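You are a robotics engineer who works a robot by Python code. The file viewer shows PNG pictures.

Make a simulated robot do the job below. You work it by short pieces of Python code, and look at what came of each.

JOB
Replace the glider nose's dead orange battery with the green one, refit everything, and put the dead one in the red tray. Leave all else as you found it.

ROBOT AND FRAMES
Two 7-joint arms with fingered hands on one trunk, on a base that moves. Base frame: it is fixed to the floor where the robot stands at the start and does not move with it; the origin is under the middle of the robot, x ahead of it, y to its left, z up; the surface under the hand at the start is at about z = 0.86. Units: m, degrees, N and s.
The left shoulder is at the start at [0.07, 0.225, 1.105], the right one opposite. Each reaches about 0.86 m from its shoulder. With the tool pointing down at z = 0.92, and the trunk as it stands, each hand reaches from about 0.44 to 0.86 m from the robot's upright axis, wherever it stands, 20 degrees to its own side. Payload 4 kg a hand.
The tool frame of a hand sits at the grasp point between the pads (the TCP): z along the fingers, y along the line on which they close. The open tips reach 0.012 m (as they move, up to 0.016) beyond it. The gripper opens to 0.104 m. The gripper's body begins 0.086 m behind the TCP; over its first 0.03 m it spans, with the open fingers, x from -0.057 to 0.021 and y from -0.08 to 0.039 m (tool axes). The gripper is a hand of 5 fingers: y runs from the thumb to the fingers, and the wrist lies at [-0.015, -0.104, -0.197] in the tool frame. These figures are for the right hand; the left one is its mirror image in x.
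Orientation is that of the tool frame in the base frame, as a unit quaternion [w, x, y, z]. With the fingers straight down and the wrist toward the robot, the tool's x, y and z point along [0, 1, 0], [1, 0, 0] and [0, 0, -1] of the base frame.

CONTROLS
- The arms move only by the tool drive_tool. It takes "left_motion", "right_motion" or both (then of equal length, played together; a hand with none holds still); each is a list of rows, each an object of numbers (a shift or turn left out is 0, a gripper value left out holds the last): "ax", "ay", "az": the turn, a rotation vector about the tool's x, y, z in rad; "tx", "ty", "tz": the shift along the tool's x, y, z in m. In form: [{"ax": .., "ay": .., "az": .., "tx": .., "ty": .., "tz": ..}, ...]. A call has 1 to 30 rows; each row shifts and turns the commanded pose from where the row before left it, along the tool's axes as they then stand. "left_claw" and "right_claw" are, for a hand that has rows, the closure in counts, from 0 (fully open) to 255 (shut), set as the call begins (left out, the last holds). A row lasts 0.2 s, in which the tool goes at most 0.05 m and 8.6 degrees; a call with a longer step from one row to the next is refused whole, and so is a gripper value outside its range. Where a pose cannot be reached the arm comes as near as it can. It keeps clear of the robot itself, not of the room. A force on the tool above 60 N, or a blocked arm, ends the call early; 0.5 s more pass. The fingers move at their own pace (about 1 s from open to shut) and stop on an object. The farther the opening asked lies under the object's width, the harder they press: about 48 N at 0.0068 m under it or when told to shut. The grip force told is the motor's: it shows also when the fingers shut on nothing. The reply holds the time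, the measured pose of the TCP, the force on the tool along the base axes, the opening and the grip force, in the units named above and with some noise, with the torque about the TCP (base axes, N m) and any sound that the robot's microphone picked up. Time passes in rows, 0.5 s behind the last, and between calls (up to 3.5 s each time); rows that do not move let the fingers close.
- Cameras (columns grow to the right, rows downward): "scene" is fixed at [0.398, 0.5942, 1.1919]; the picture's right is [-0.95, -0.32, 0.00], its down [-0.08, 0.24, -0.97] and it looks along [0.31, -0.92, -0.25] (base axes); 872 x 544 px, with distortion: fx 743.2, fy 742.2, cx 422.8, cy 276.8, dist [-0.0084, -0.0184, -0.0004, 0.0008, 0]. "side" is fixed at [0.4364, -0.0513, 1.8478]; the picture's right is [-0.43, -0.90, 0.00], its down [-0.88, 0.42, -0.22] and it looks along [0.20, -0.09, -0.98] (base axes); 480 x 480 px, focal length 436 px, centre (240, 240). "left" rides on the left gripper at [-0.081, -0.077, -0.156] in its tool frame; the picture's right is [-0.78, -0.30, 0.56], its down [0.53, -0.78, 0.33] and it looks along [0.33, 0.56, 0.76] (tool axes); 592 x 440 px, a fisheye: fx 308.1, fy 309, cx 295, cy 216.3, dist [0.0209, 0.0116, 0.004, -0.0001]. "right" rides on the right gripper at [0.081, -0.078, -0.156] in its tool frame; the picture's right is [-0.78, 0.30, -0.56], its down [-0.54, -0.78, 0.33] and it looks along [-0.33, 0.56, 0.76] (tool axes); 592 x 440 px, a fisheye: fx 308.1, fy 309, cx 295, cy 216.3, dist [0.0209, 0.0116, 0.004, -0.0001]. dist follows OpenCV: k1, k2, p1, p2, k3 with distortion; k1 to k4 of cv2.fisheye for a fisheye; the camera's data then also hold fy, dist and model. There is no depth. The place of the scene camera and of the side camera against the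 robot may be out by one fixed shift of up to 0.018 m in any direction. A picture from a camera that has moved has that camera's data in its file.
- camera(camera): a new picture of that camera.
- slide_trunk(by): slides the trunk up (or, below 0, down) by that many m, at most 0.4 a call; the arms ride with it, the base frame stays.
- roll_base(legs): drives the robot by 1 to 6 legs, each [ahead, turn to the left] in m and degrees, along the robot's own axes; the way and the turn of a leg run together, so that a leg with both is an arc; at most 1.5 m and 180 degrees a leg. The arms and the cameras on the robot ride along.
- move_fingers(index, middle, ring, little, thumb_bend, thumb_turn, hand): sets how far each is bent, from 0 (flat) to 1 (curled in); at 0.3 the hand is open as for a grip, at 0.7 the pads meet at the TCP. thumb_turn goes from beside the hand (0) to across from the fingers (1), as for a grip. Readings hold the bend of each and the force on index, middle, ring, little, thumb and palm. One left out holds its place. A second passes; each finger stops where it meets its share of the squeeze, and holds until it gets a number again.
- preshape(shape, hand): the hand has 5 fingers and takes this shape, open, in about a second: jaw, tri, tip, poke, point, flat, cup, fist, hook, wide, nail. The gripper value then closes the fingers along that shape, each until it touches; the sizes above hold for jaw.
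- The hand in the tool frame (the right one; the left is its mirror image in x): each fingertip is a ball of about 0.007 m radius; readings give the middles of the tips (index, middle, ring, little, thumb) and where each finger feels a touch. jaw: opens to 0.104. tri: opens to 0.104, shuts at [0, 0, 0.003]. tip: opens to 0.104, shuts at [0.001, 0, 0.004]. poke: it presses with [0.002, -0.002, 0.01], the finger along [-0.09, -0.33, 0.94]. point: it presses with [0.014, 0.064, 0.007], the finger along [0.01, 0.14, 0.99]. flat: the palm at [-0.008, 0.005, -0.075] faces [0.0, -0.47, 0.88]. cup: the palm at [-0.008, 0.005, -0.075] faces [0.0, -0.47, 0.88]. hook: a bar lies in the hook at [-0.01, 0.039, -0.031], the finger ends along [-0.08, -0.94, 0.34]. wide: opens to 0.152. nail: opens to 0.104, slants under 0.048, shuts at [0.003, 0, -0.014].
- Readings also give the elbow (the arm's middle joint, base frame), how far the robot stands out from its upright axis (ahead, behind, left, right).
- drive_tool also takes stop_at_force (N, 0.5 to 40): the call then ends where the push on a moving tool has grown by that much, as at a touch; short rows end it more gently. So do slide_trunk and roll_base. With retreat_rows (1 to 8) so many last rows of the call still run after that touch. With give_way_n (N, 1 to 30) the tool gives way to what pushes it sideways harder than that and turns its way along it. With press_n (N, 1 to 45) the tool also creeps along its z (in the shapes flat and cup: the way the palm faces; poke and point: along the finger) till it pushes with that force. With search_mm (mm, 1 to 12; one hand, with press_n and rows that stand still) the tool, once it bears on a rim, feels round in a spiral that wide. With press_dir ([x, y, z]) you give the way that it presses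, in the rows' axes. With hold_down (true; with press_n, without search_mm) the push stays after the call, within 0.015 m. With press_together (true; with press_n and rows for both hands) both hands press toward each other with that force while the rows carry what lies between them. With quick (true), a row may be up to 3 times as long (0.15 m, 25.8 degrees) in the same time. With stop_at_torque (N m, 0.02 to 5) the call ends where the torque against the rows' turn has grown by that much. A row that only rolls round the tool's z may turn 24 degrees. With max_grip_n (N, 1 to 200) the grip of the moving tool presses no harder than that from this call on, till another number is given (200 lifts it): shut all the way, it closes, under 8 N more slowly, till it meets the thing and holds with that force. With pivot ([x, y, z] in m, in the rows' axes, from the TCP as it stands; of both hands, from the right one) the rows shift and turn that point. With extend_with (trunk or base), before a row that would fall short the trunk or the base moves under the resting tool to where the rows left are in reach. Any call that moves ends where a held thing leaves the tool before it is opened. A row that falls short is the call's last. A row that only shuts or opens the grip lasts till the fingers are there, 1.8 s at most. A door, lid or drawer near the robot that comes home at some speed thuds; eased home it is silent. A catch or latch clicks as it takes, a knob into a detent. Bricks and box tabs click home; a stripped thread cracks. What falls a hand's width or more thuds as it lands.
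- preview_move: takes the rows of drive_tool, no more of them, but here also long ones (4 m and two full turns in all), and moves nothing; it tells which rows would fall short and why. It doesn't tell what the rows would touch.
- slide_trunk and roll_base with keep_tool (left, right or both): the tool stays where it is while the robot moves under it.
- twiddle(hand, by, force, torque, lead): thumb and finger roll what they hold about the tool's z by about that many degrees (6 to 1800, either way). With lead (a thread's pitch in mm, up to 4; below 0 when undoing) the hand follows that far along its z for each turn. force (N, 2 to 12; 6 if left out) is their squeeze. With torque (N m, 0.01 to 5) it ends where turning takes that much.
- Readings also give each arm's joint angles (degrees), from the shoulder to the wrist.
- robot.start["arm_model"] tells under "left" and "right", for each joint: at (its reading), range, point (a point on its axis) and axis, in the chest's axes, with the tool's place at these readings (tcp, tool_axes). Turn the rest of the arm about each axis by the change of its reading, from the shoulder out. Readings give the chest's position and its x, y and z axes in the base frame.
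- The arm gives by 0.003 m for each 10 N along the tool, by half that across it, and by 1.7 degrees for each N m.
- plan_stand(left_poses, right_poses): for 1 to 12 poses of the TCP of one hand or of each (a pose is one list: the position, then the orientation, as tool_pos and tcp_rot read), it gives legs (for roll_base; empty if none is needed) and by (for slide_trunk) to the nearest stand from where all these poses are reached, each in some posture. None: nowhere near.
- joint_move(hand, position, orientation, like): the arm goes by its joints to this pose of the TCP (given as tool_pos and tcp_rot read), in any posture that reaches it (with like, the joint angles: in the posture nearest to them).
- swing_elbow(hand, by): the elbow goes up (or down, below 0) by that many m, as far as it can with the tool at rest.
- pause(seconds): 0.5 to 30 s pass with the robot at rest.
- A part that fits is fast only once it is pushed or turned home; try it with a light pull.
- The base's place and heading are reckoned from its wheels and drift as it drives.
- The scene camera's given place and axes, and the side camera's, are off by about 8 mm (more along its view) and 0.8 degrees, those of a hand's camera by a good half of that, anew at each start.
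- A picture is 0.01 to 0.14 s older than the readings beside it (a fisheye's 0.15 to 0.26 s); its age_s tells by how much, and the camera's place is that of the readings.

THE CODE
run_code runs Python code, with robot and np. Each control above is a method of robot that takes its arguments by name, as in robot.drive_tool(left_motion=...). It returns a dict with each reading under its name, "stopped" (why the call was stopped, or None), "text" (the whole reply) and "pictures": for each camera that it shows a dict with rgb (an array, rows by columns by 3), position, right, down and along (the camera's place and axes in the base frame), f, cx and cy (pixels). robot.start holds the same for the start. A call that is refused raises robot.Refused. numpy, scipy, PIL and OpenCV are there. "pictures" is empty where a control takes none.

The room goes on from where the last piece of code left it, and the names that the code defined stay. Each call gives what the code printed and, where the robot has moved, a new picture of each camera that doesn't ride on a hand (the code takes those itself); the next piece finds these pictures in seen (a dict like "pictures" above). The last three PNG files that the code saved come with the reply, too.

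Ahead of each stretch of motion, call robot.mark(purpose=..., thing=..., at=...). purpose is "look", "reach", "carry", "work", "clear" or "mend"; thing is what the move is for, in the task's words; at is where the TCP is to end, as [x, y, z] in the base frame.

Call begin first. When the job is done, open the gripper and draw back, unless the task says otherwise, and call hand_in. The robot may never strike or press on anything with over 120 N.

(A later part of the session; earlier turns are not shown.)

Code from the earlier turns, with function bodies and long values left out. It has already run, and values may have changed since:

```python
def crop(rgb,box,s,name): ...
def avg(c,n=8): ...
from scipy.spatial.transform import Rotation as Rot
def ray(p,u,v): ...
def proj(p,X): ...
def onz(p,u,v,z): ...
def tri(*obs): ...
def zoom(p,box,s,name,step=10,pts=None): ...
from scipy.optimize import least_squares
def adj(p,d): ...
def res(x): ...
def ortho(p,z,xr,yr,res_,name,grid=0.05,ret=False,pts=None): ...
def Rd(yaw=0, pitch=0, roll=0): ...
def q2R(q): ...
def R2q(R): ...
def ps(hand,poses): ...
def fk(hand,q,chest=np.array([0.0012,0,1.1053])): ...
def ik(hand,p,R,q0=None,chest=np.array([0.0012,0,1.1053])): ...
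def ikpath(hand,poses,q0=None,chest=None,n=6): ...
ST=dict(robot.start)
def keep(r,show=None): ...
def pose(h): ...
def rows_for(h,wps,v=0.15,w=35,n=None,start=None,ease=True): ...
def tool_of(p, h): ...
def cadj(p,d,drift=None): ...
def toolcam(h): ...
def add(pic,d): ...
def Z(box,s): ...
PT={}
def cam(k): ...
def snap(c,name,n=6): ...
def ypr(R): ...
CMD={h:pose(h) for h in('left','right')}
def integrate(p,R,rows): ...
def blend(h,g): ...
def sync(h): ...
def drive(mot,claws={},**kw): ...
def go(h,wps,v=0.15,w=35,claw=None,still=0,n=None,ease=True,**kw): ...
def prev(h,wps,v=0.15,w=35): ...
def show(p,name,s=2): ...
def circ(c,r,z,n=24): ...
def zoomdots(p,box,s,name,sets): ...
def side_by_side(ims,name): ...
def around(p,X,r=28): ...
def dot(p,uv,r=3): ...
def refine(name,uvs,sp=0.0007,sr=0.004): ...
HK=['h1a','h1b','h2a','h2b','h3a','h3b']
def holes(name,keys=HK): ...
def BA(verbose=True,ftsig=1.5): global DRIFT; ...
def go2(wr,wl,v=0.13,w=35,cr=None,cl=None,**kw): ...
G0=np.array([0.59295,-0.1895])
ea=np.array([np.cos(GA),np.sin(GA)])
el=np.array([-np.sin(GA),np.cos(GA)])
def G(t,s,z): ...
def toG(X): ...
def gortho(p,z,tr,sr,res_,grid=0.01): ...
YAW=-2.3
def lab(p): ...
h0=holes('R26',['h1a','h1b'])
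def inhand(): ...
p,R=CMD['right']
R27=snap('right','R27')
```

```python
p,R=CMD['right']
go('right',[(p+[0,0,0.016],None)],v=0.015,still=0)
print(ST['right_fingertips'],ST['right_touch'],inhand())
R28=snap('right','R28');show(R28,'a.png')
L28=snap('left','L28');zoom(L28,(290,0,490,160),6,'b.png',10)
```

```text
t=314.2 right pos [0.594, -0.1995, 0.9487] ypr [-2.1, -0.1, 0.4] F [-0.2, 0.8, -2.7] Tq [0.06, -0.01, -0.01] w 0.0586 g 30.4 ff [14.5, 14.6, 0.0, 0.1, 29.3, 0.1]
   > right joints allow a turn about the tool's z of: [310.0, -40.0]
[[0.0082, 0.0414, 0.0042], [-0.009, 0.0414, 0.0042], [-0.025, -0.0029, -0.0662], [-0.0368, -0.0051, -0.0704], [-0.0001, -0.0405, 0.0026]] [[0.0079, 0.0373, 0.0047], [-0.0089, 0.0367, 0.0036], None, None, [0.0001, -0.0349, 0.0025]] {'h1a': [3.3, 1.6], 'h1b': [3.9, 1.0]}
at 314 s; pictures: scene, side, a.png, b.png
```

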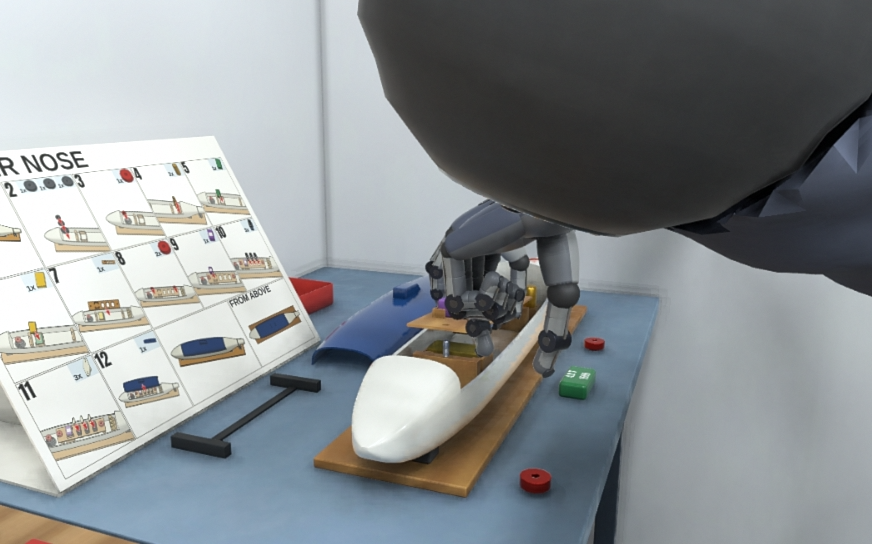

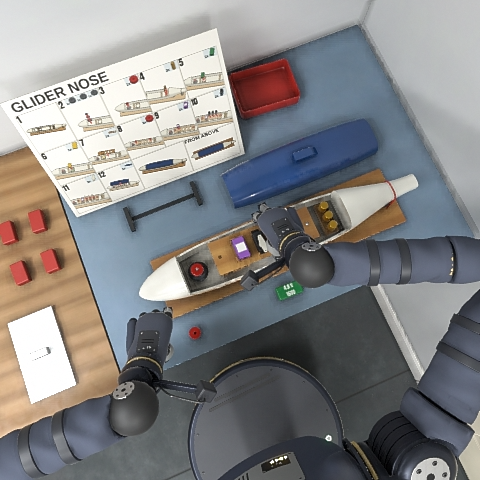

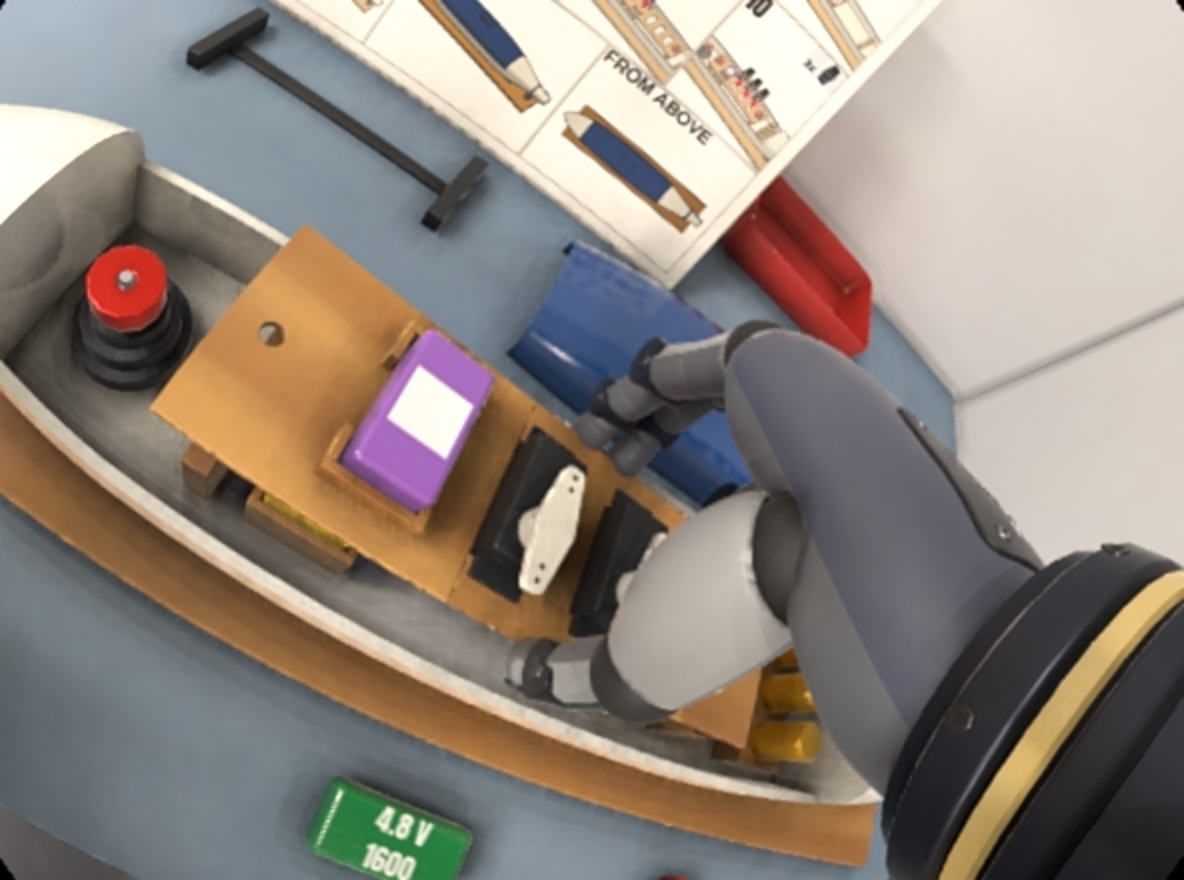

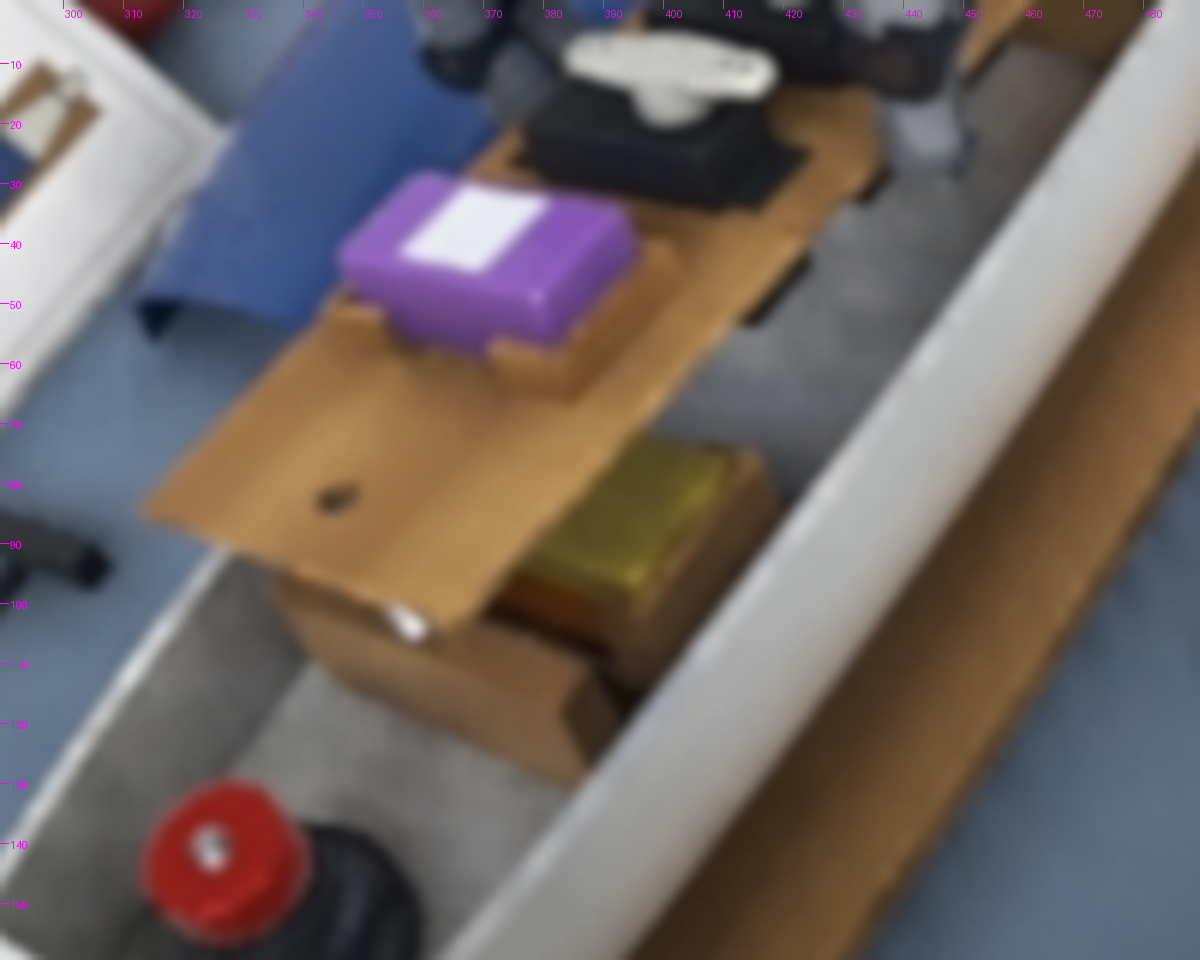

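```python
TM={k:PT[k].copy() for k in HK+['lab1','lab2','lab3','lab4']}
TM.update(t_ff=G(0.0358,0.1143,0.9275),t_fn=G(-0.0358,0.1143,0.9275),t_rf=G(0.0358,-0.1143,0.9275),t_rn=G(-0.0358,-0.1143,0.9275),holeF=G(0,0.1007,0.9275),holeR=G(0,-0.1007,0.9275))
TC=G(0,0,0.9275)
def tray_fit(ob,x0=None,M=None,C=None):
    M=M or TM;C=TC if C is None else C
    def tf(x,X): return Rot.from_rotvec(x[3:]).apply(X-C)+C+x[:3]
    def f(x): return np.concatenate([(proj(p,tf(x,np.array([M[k] for k in o])))-np.array(list(o.values()))).ravel() for p,o in ob])
    s=least_squares(f,np.zeros(6) if x0 is None else x0,x_scale=1e-3)
    print('shift',s.x[:3].round(4),'rot deg',np.degrees(s.x[3:]).round(2),'rms',np.sqrt(np.mean(s.fun**2)).round(2))
    return s.x,{k:tf(s.x,M[k]) for k in M}
zoom(R28,(60,100,400,390),4,'a.png',10)
zoom(cam('R26'),(60,100,400,390),4,'b.png',10)
S28=snap('scene','S28');zoom(S28,(395,260,565,370),8,'c.png',10)
```

```text
at 314 s; pictures: a.png, b.png, c.png
```

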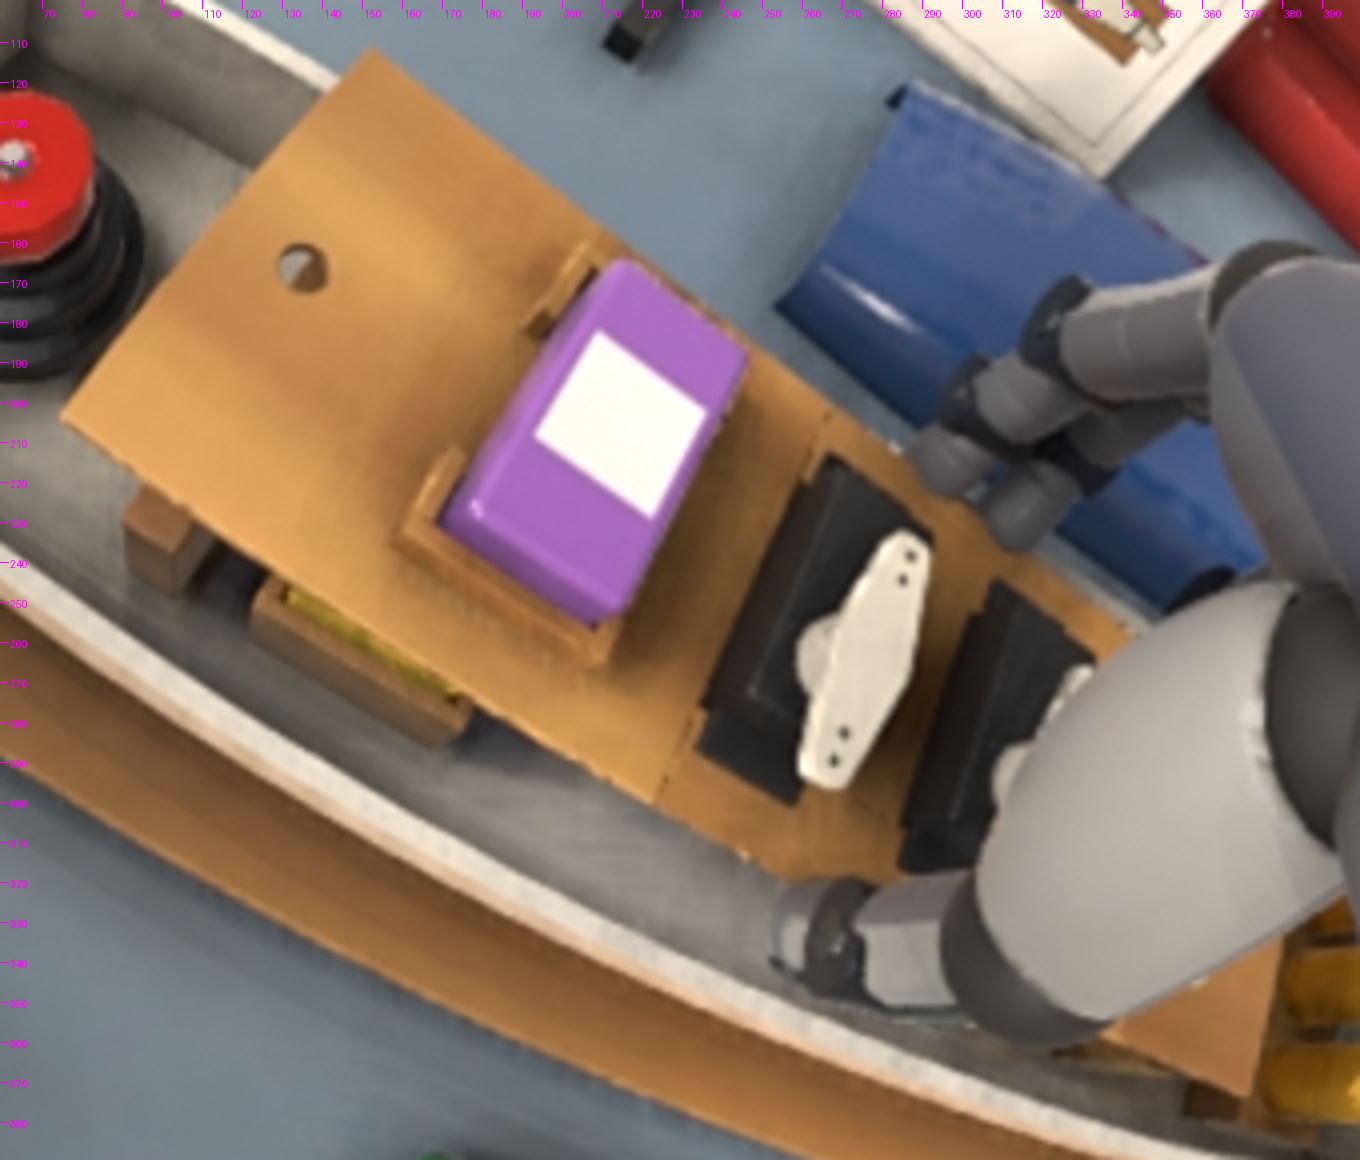

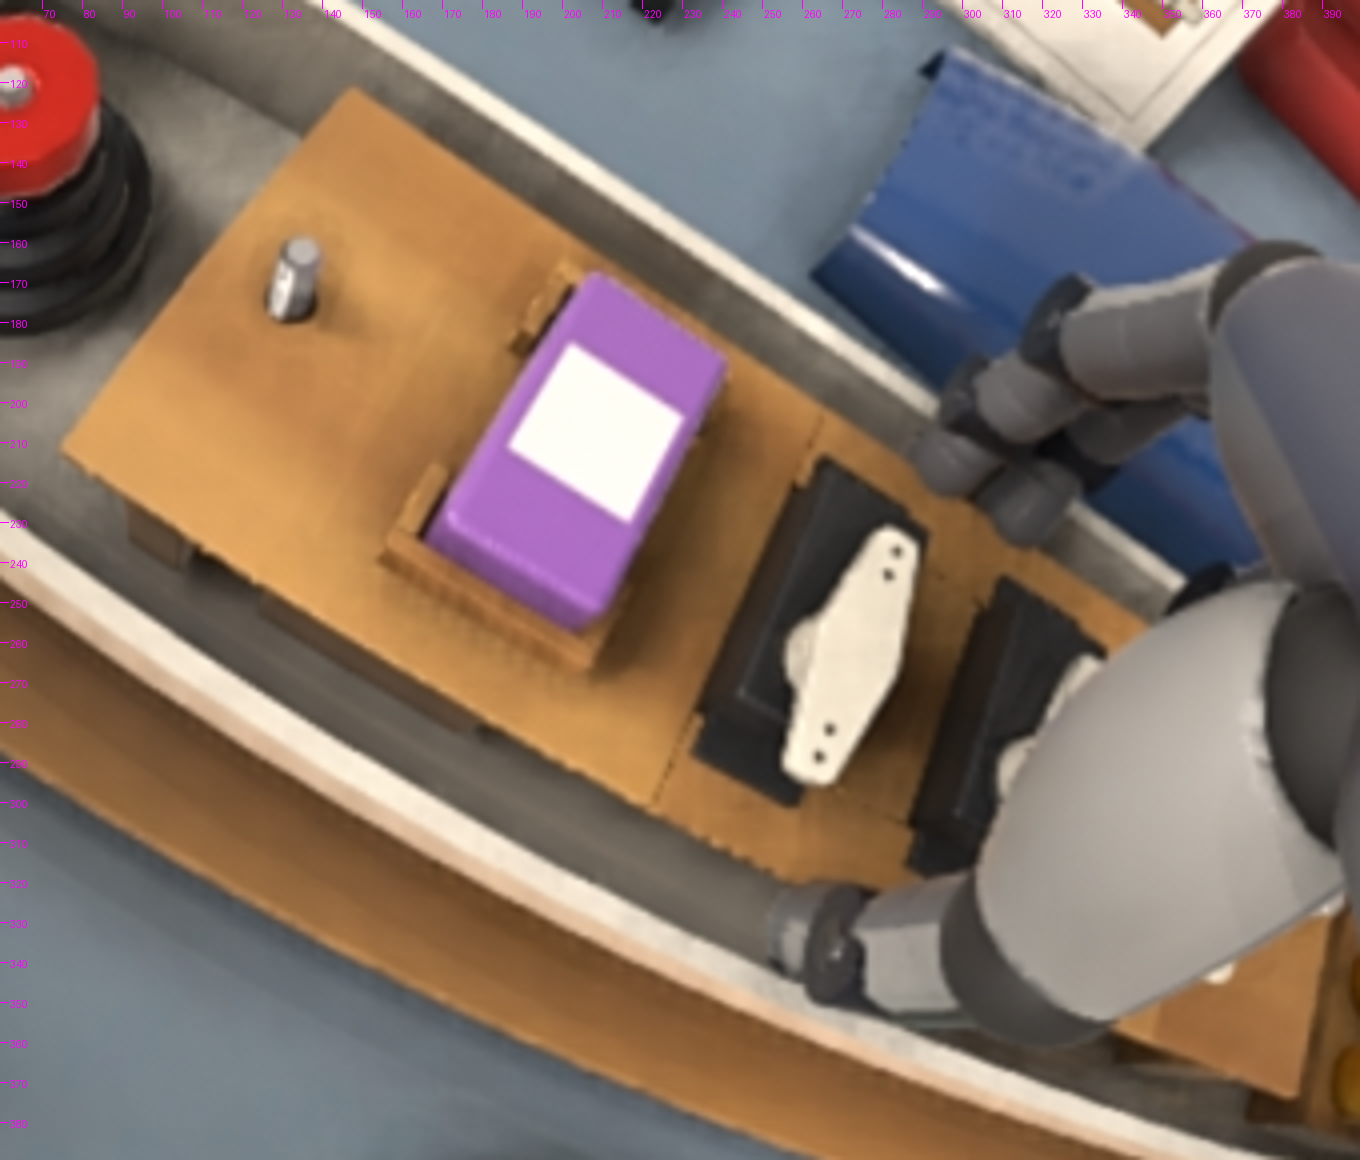

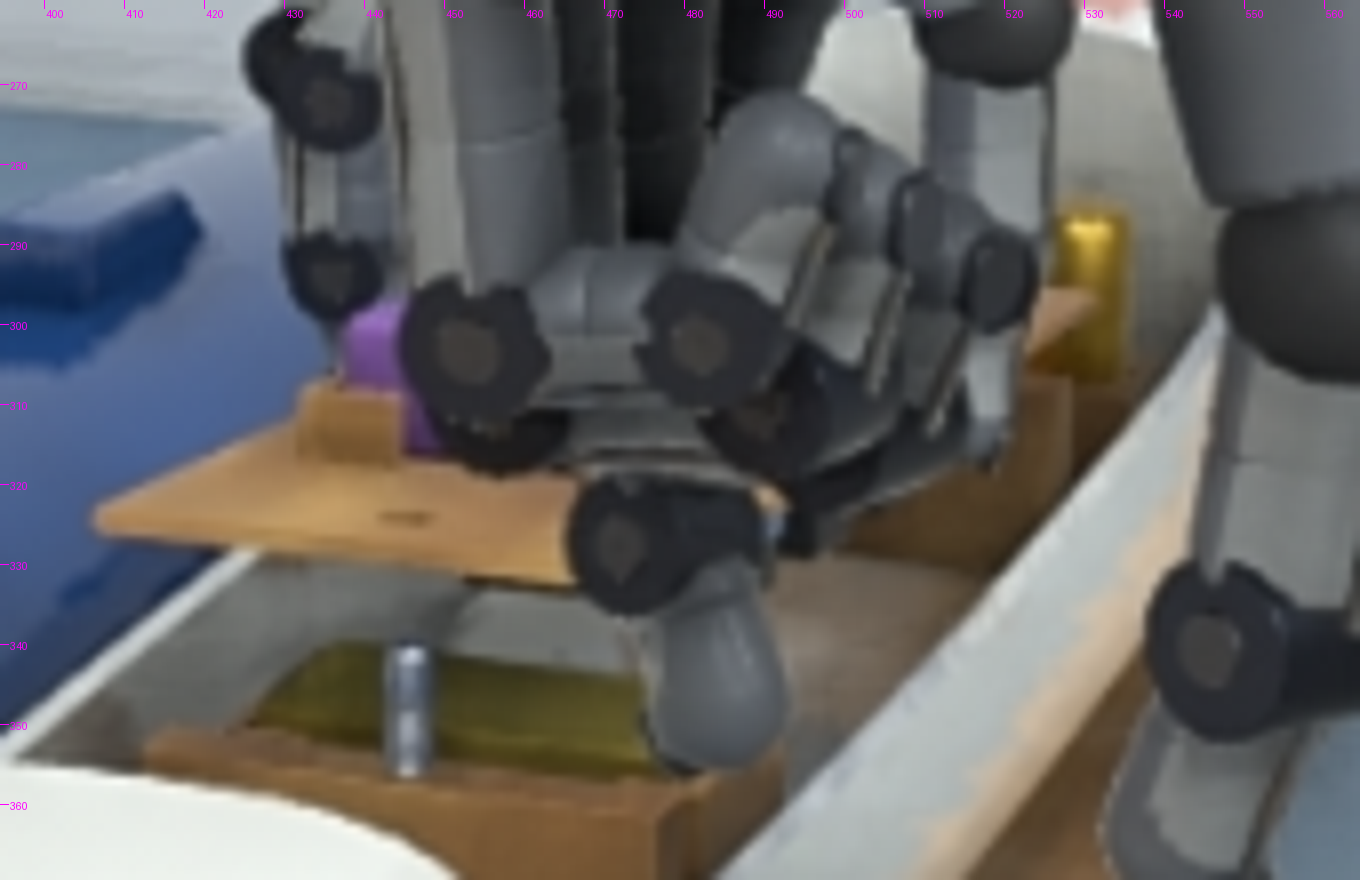

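```python
z=Z((60,100),4)
o26={'t_ff':z(352,86),'t_fn':z(61,453),'t_rn':z(1296,1099),'lab1':z(569,343),'lab2':z(684,417),'lab3':z(628,523),'lab4':z(508,447),'h1a':z(897,551),'h1b':z(818,756)}
o28={'t_ff':z(373,48),'t_fn':z(61,415),'t_rn':z(1252,1096),'lab1':z(600,330),'lab2':z(708,412),'lab3':z(651,520),'lab4':z(533,436),'h1a':z(910,555),'h1b':z(834,761),'holeF':z(303,268)}
x,W=tray_fit([(cam('R26'),o26)]);print(toG(W['holeF']),toG(W['holeR']))
x,W=tray_fit([(R28,o28)]);print(toG(W['holeF']),toG(W['holeR']))
```

```text
shift [ 0.0012 -0.0012 -0.0005] rot deg [-0.25 -0.05  0.71] rms 0.68
[-0.      0.0995  0.9266] [ 0.0025 -0.1018  0.9275]
shift [ 0.0011 -0.0028  0.0181] rot deg [5.25 0.41 0.25] rms 0.65
[8.000e-04 9.750e-02 9.548e-01] [ 0.0016 -0.103   0.9364]
at 314 s; pictures: none, as the robot has not moved
```

```python
p,R=CMD['right']
Rl=Rot.from_rotvec(np.radians(-5)*np.r_[ea,0]).as_matrix()@R
go('right',[(p+np.r_[el*0.0012,0],None),(p+np.r_[el*0.0015,0.006],Rl)],v=0.008,w=5,still=2)
print(ST['right_fingertips'],ST['right_touch'],inhand())
R29=snap('right','R29');zoom(R29,(60,100,400,390),4,'a.png',10)
S29=snap('scene','S29');zoom(S29,(395,260,565,370),8,'c.png',10)
```

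```text
t=316.2 right pos [0.5946, -0.1978, 0.9548] ypr [-2.0, 0.0, -4.8] F [0.2, -0.7, -2.3] Tq [0.04, 0.0, 0.01] w 0.0586 g 30.0 ff [14.4, 14.7, 0.0, 0.0, 29.1, 0.0]
   > right joints allow a turn about the tool's z of: [300.0, -40.0]
[[0.0082, 0.0414, 0.0042], [-0.009, 0.0414, 0.0042], [-0.025, -0.0029, -0.0662], [-0.0368, -0.0051, -0.0704], [-0.0001, -0.0405, 0.0026]] [[0.0089, 0.0364, 0.0039], [-0.0094, 0.0372, 0.004], None, None, [0.0004, -0.0355, 0.0031]] {'h1a': [1.0, 0.8], 'h1b': [1.7, 0.1]}
at 316 s; pictures: scene, side, a.png, c.png
```

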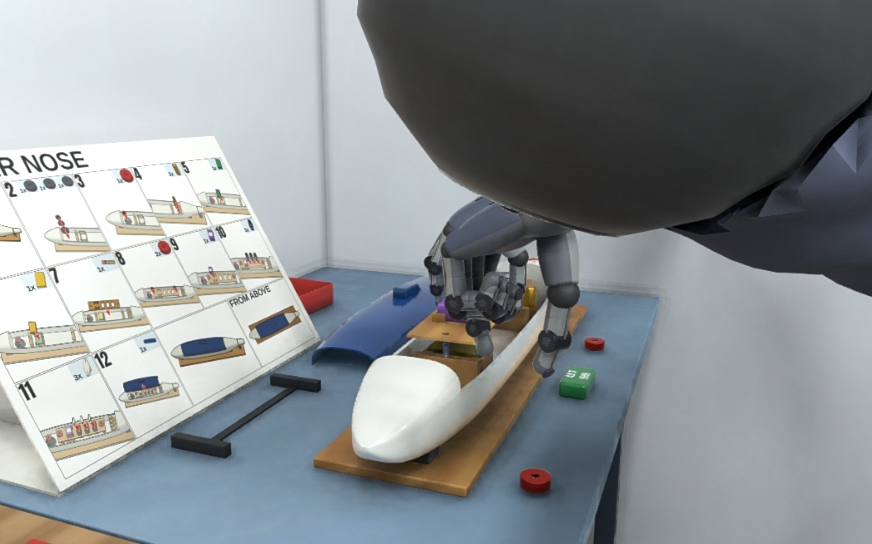

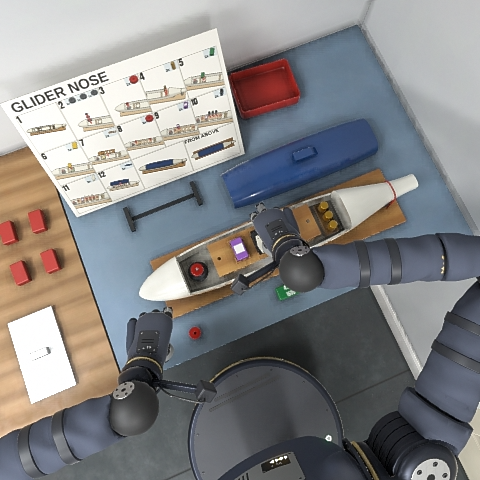

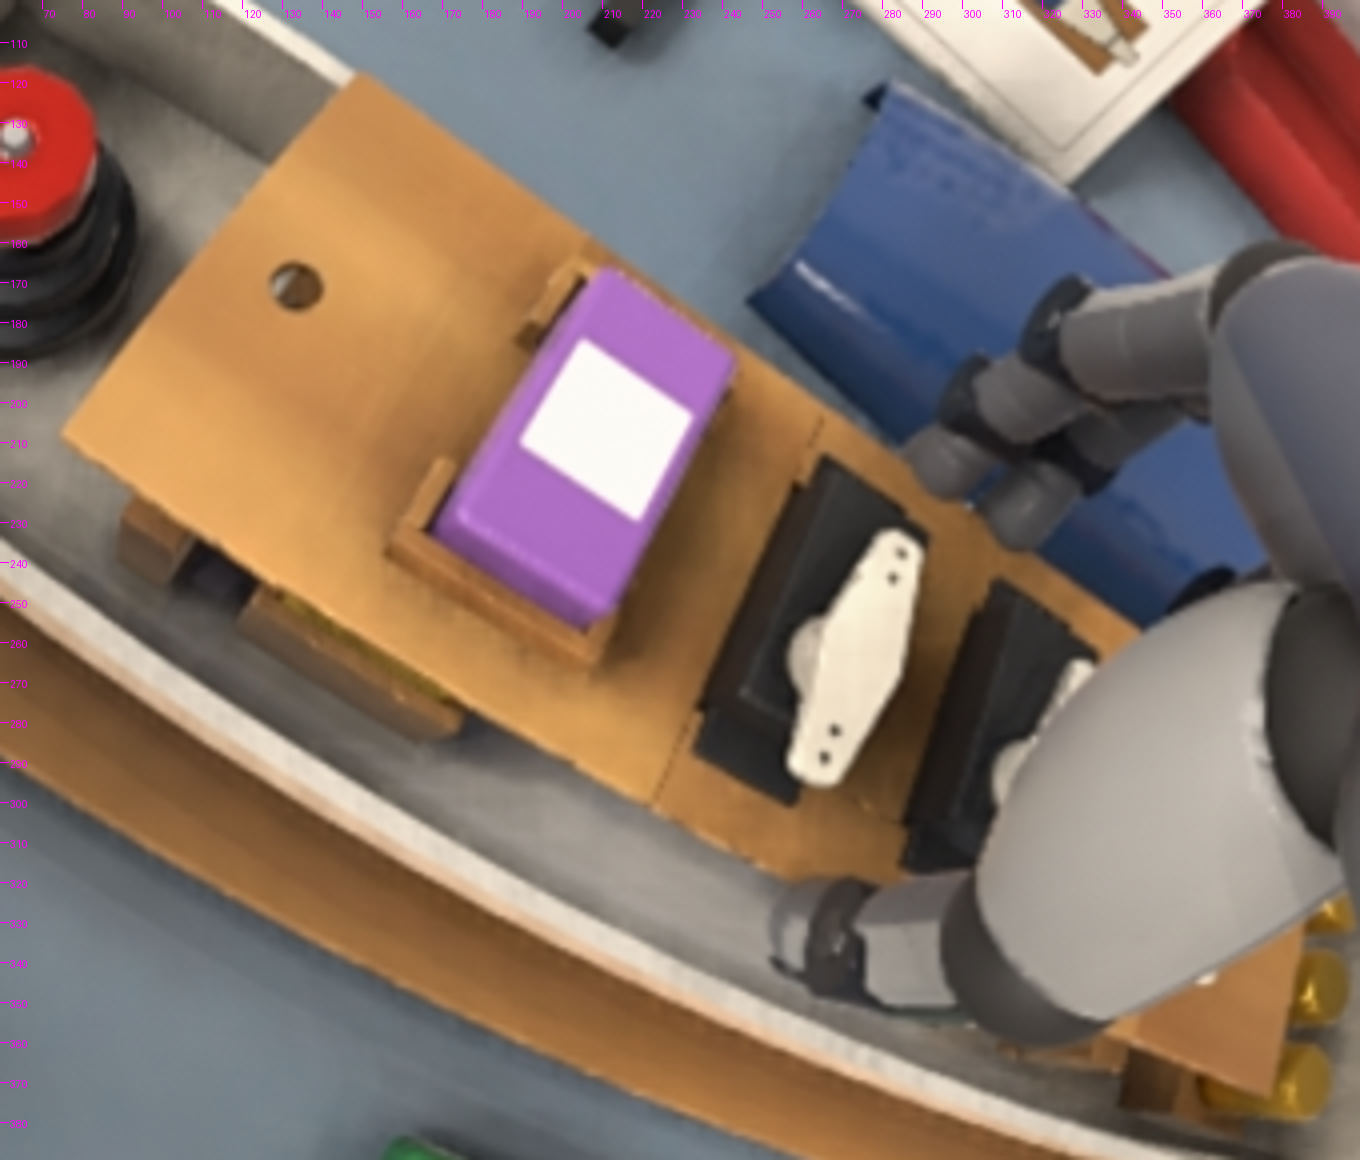

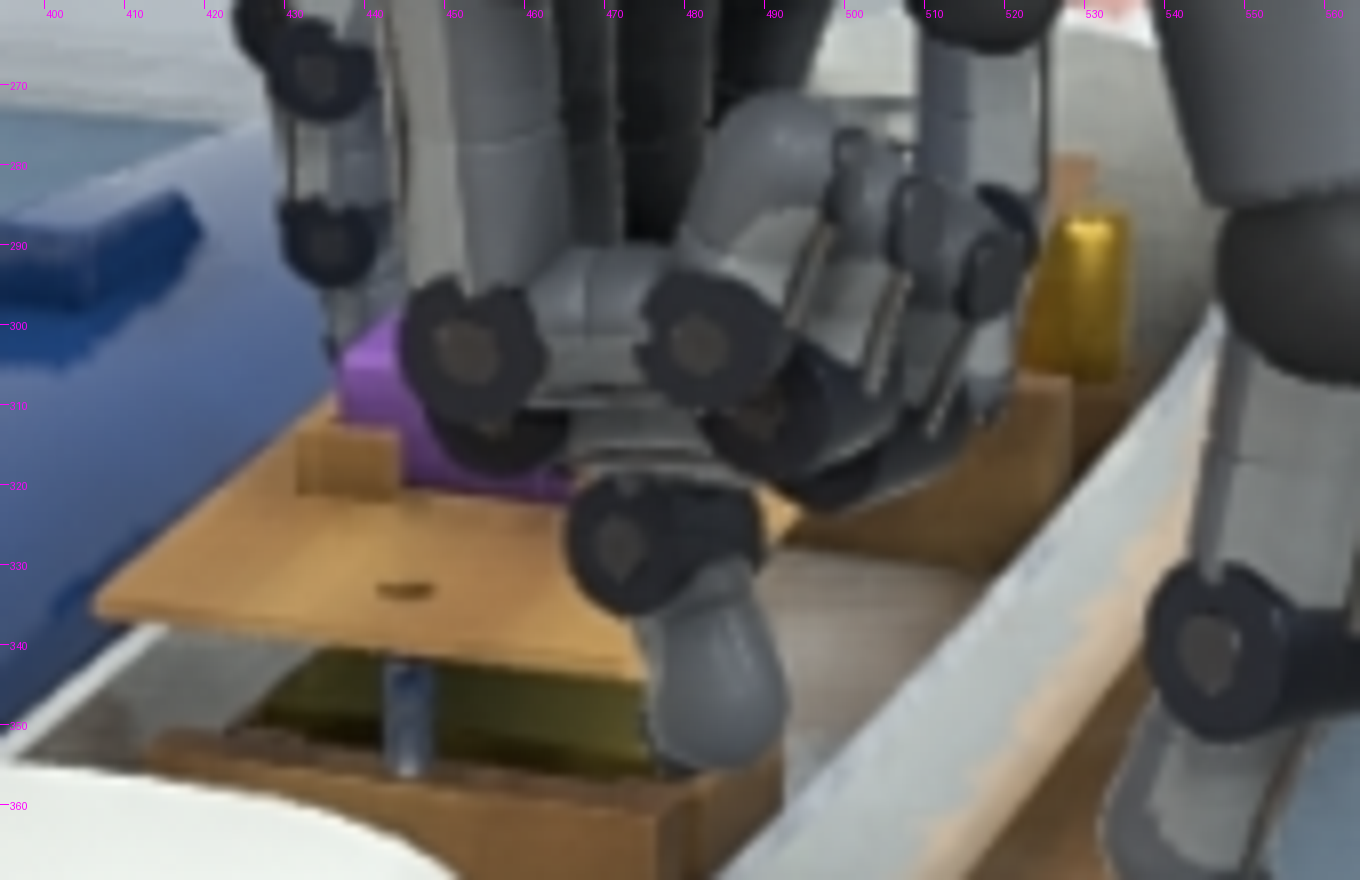

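```python
z=Z((60,100),4)
o29={'t_ff':z(361,72),'t_fn':z(61,436),'t_rn':z(1271,1094),'lab1':z(582,337),'lab2':z(694,416),'lab3':z(638,522),'lab4':z(518,443),'h1a':z(902,552),'h1b':z(825,757),'holeF':z(297,286)}
x,W=tray_fit([(R29,o29)]);print(toG(W['holeF']),toG(W['holeR']))
Rt=Rot.from_rotvec(np.radians(-1.8)*np.r_[ea,0]).as_matrix()@Rd(YAW)
wp=[(G(0.005,-0.008,0.975),Rt),((0.70,-0.15,0.975),Rt),((0.765,-0.05,0.955),Rt),((0.773,-0.023,0.915),Rt)]
prev('right',wp+[((0.773,-0.023,0.872),Rt)])
```

```text
shift [ 0.0014 -0.0007  0.0238] rot deg [-2.43  0.87  0.59] rms 0.59
[4.00e-04 1.00e-01 9.47e-01] [ 0.0025 -0.1012  0.9556]
every row is in reach
right fingertips at the last pose, as now bent (base frame): [[0.814, -0.017, 0.868], [0.813, -0.034, 0.869], [0.768, -0.046, 0.939], [0.766, -0.057, 0.944], [0.732, -0.021, 0.87]]
at 316 s; pictures: scene, side
```

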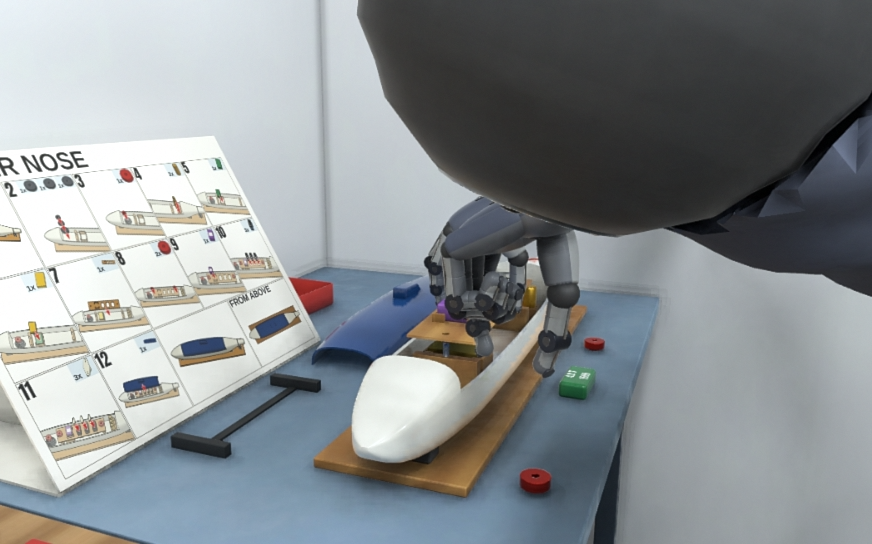

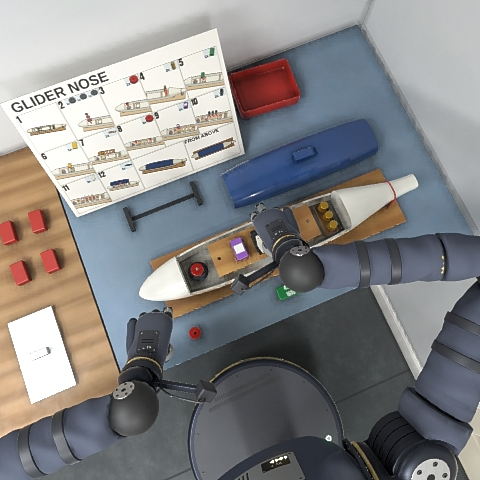

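```python
Rt=Rot.from_rotvec(np.radians(-2.4)*np.r_[ea,0]).as_matrix()@Rd(YAW-0.2)
wp=[(G(0.008,-0.008,0.973),Rt),((0.70,-0.15,0.973),Rt),((0.765,-0.05,0.95),Rt),((0.773,-0.023,0.905),Rt)]
go('right',wp,v=0.07)
print(ST['right_fingertips'],ST['right_touch'],inhand())
R30=snap('right','R30');show(R30,'a.png')
S30=snap('scene','S30');zoom(S30,(140,280,380,480),6,'b.png',10)
L30=snap('left','L30');zoom(L30,(270,0,490,200),6,'c.png',10)
```

```text
t=321.1 right pos [0.7723, -0.0234, 0.9061] ypr [-2.7, 0.1, -2.8] F [-0.5, 0.2, -2.4] Tq [-0.01, -0.01, 0.01] w 0.0586 g 29.4 ff [14.8, 13.9, 0.0, 0.1, 28.5, 0.1]
   > right joints allow a turn about the tool's z of: [60.0, -40.0]
[[0.0082, 0.0414, 0.0042], [-0.0087, 0.0394, 0.0041], [-0.025, -0.0029, -0.0662], [-0.0368, -0.0051, -0.0704], [0.0014, -0.04, 0.0027]] [[0.0093, 0.0367, 0.0039], [-0.0093, 0.0364, 0.0036], None, None, [0.0012, -0.0349, 0.0027]] {'h1a': [1.1, 0.0], 'h1b': [0.7, -1.0]}
at 321 s; pictures: scene, side, a.png, b.png, c.png
```

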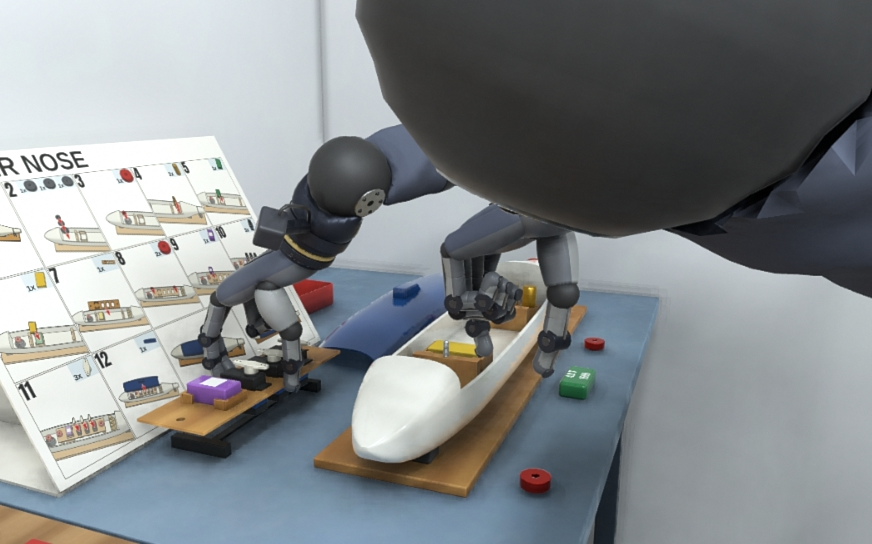

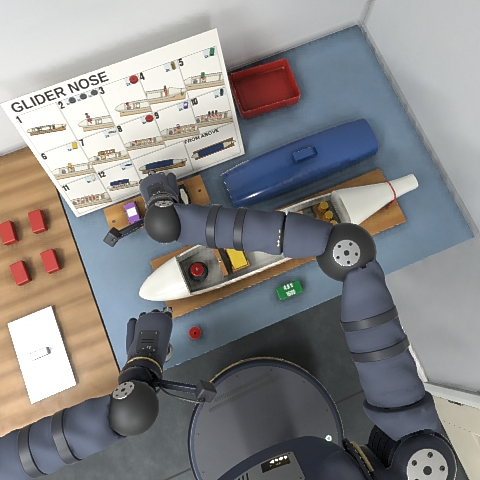

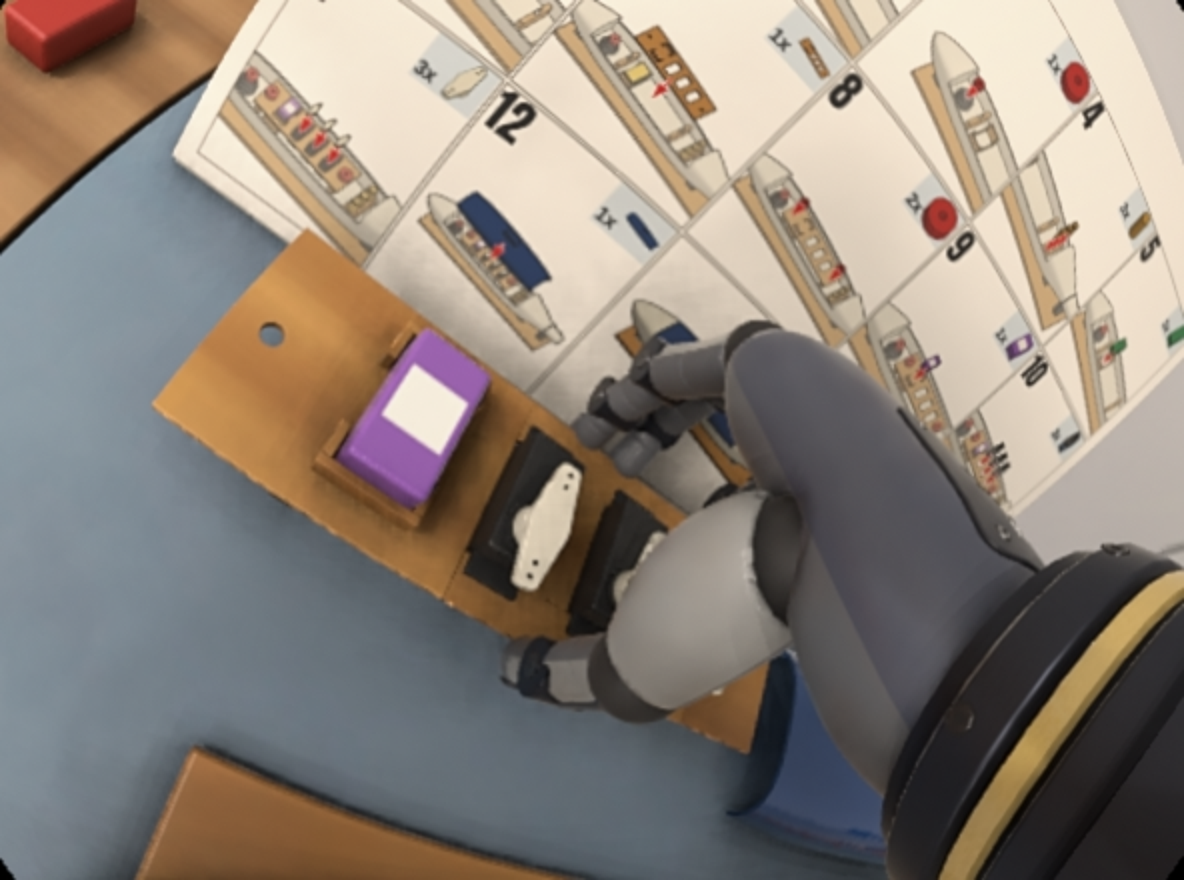

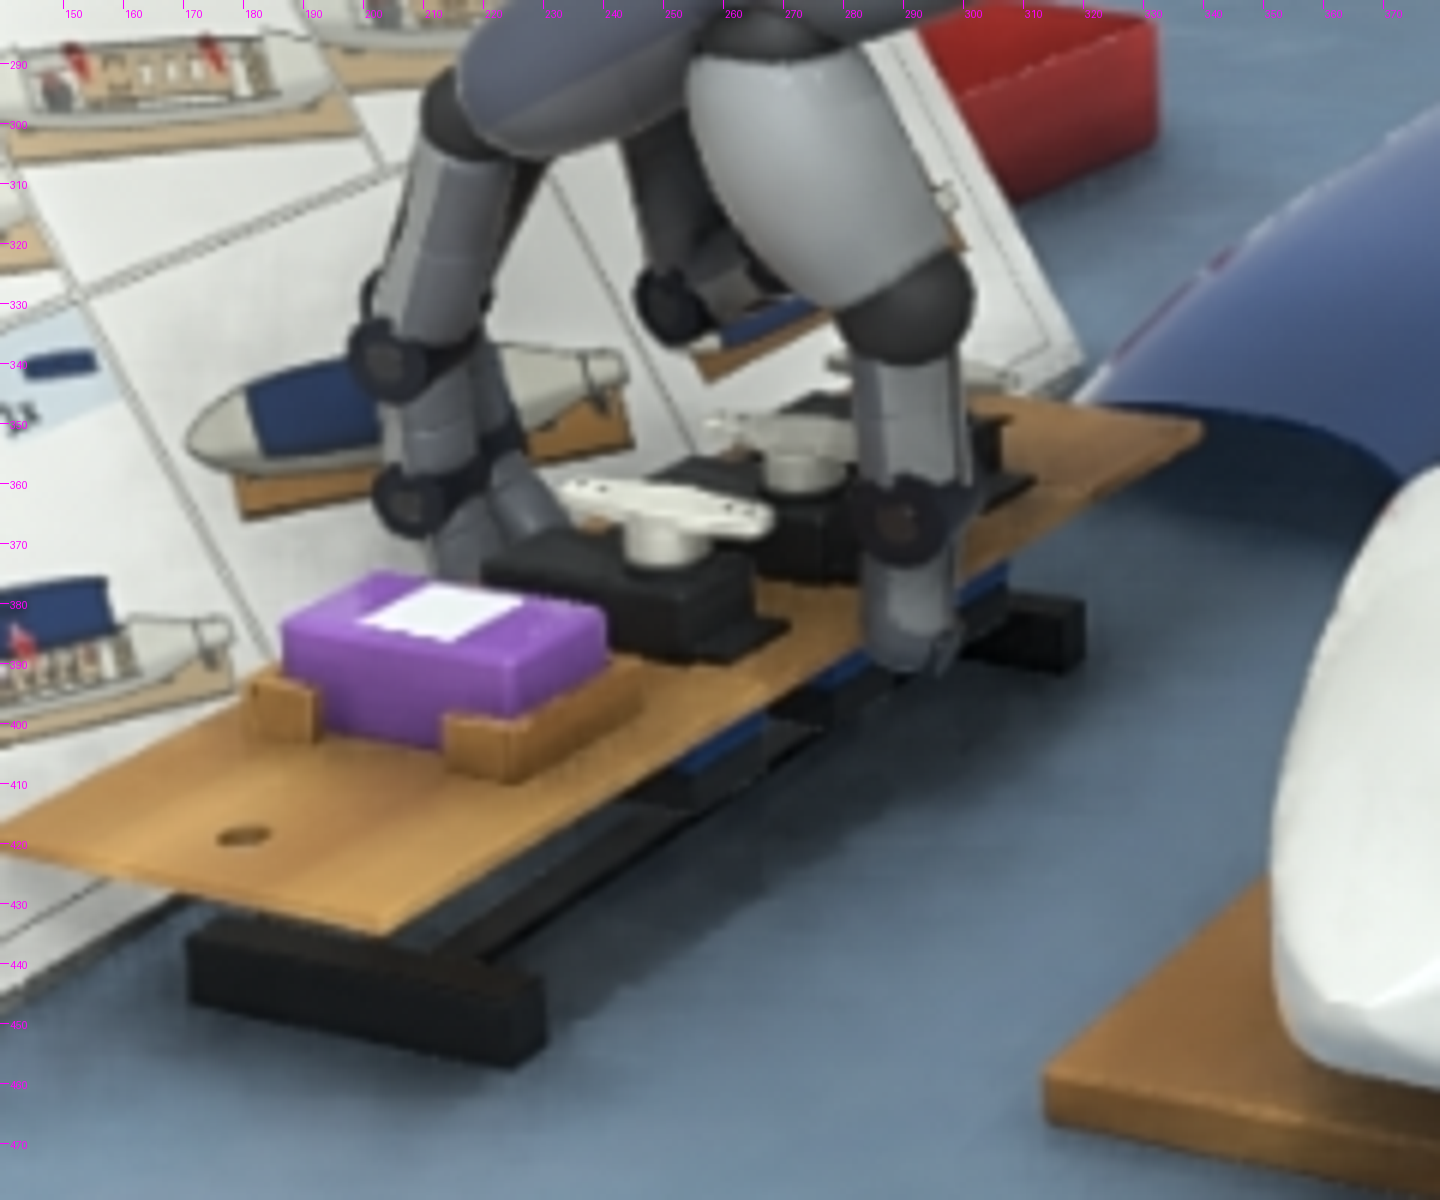

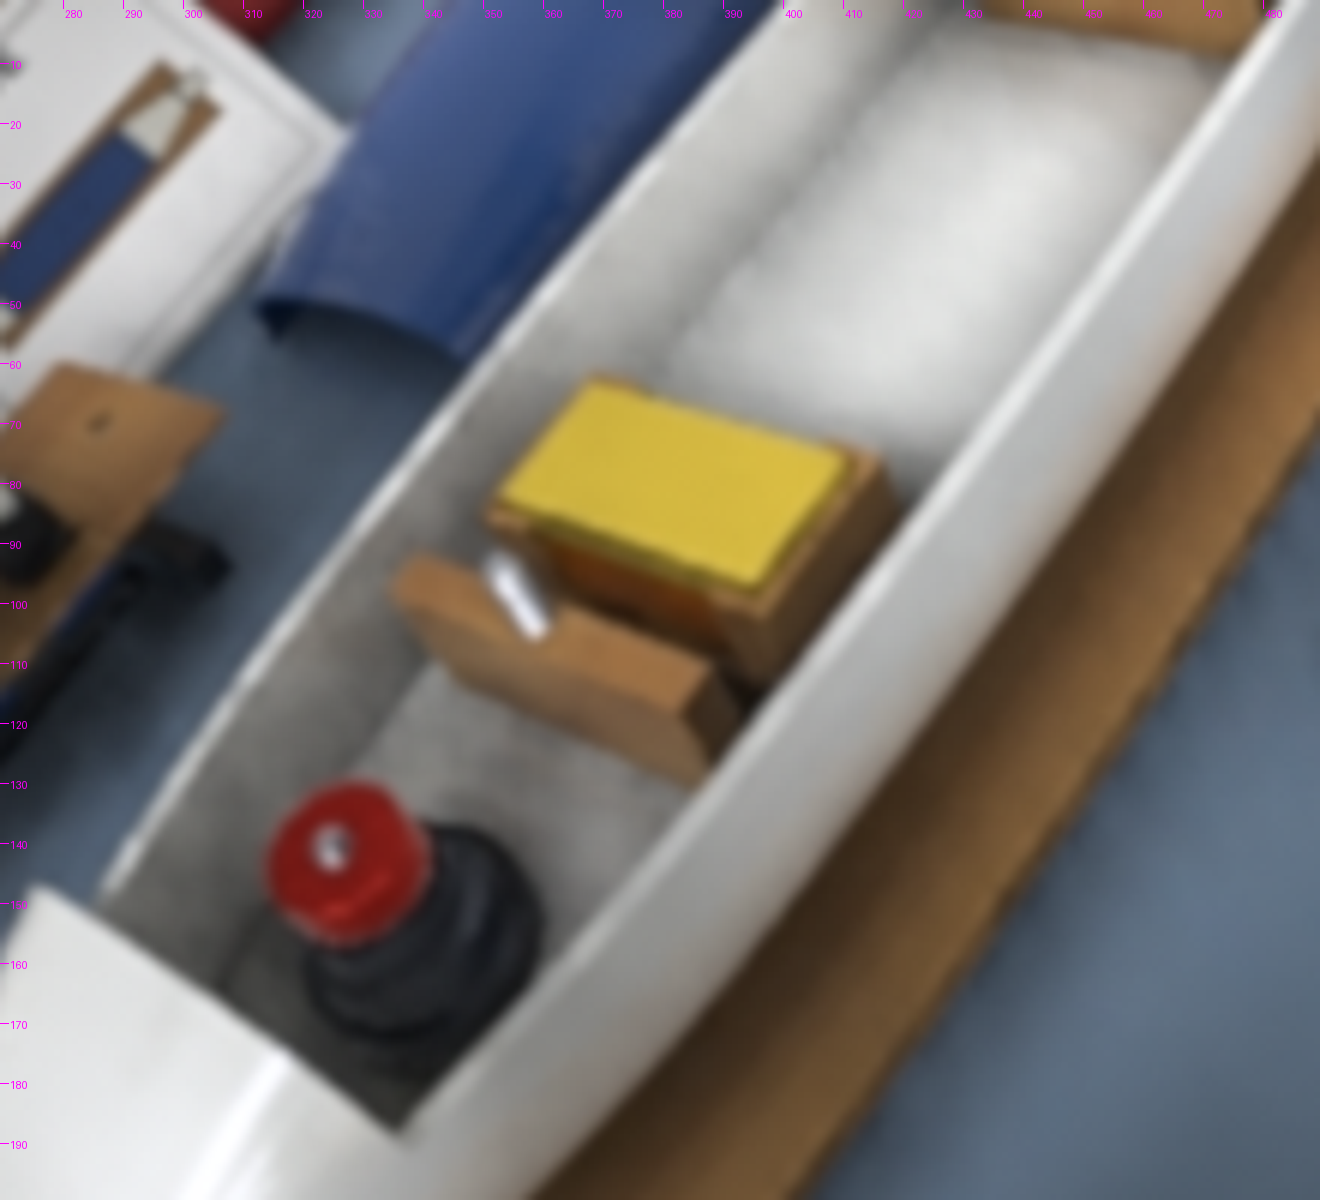

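```python
def on_t(p,u,v,t):
    o,d=ray(p,u,v);k=(t-(o[:2]-G0)@ea)/(d[:2]@ea);return toG(o+k*d)
def on_s(p,u,v,s):
    o,d=ray(p,u,v);k=(s-(o[:2]-G0)@el)/(d[:2]@el);return toG(o+k*d)
z=Z((110,0),5);R14=cam('R14')
for xy in[(512,368),(622,443),(294,222),(403,294),(88,90),(188,153)]: print(on_t(R14,*z(*xy),-0.020))
print('flange',on_t(R14,*z(565,265),-0.0262),on_t(R14,*z(670,343),-0.0262))
# stand heights from the scene camera
Sc=cam('S');z=Z((150,350),6)
a=toG(PT['s_nn']);print(a,toG(PT['s_nf']),toG(PT['s_tn']),toG(PT['s_tf']))
print(on_s(Sc,*z(452,583),a[1]+0.005),on_s(Sc,*z(455,650),a[1]+0.005),on_s(Sc,*z(126,518),a[1]+0.005),on_s(Sc,*z(129,582),a[1]+0.005))
zoom(cam('S'),(195,370,305,450),12,'a.png',10)
zoom(S30,(225,360,325,440),14,'b.png',10)
```

```text
[-0.02   -0.0553  0.9041]
[-0.02   -0.0737  0.9046]
[-0.02   -0.0179  0.9034]
[-0.02   -0.0368  0.9037]
[-0.02    0.0196  0.9027]
[-0.02    0.001   0.9031]
flange [-0.0262 -0.0557  0.9281] [-0.0262 -0.072   0.9278]
[0.149  0.2553 0.8718] [0.2082 0.2565 0.8715] [0.1494 0.0913 0.8716] [0.209  0.0914 0.871 ]
[0.1485 0.2603 0.8719] [0.1488 0.2603 0.8609] [0.2083 0.2603 0.8713] [0.2089 0.2603 0.8605]
at 321 s; pictures: a.png, b.png
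```

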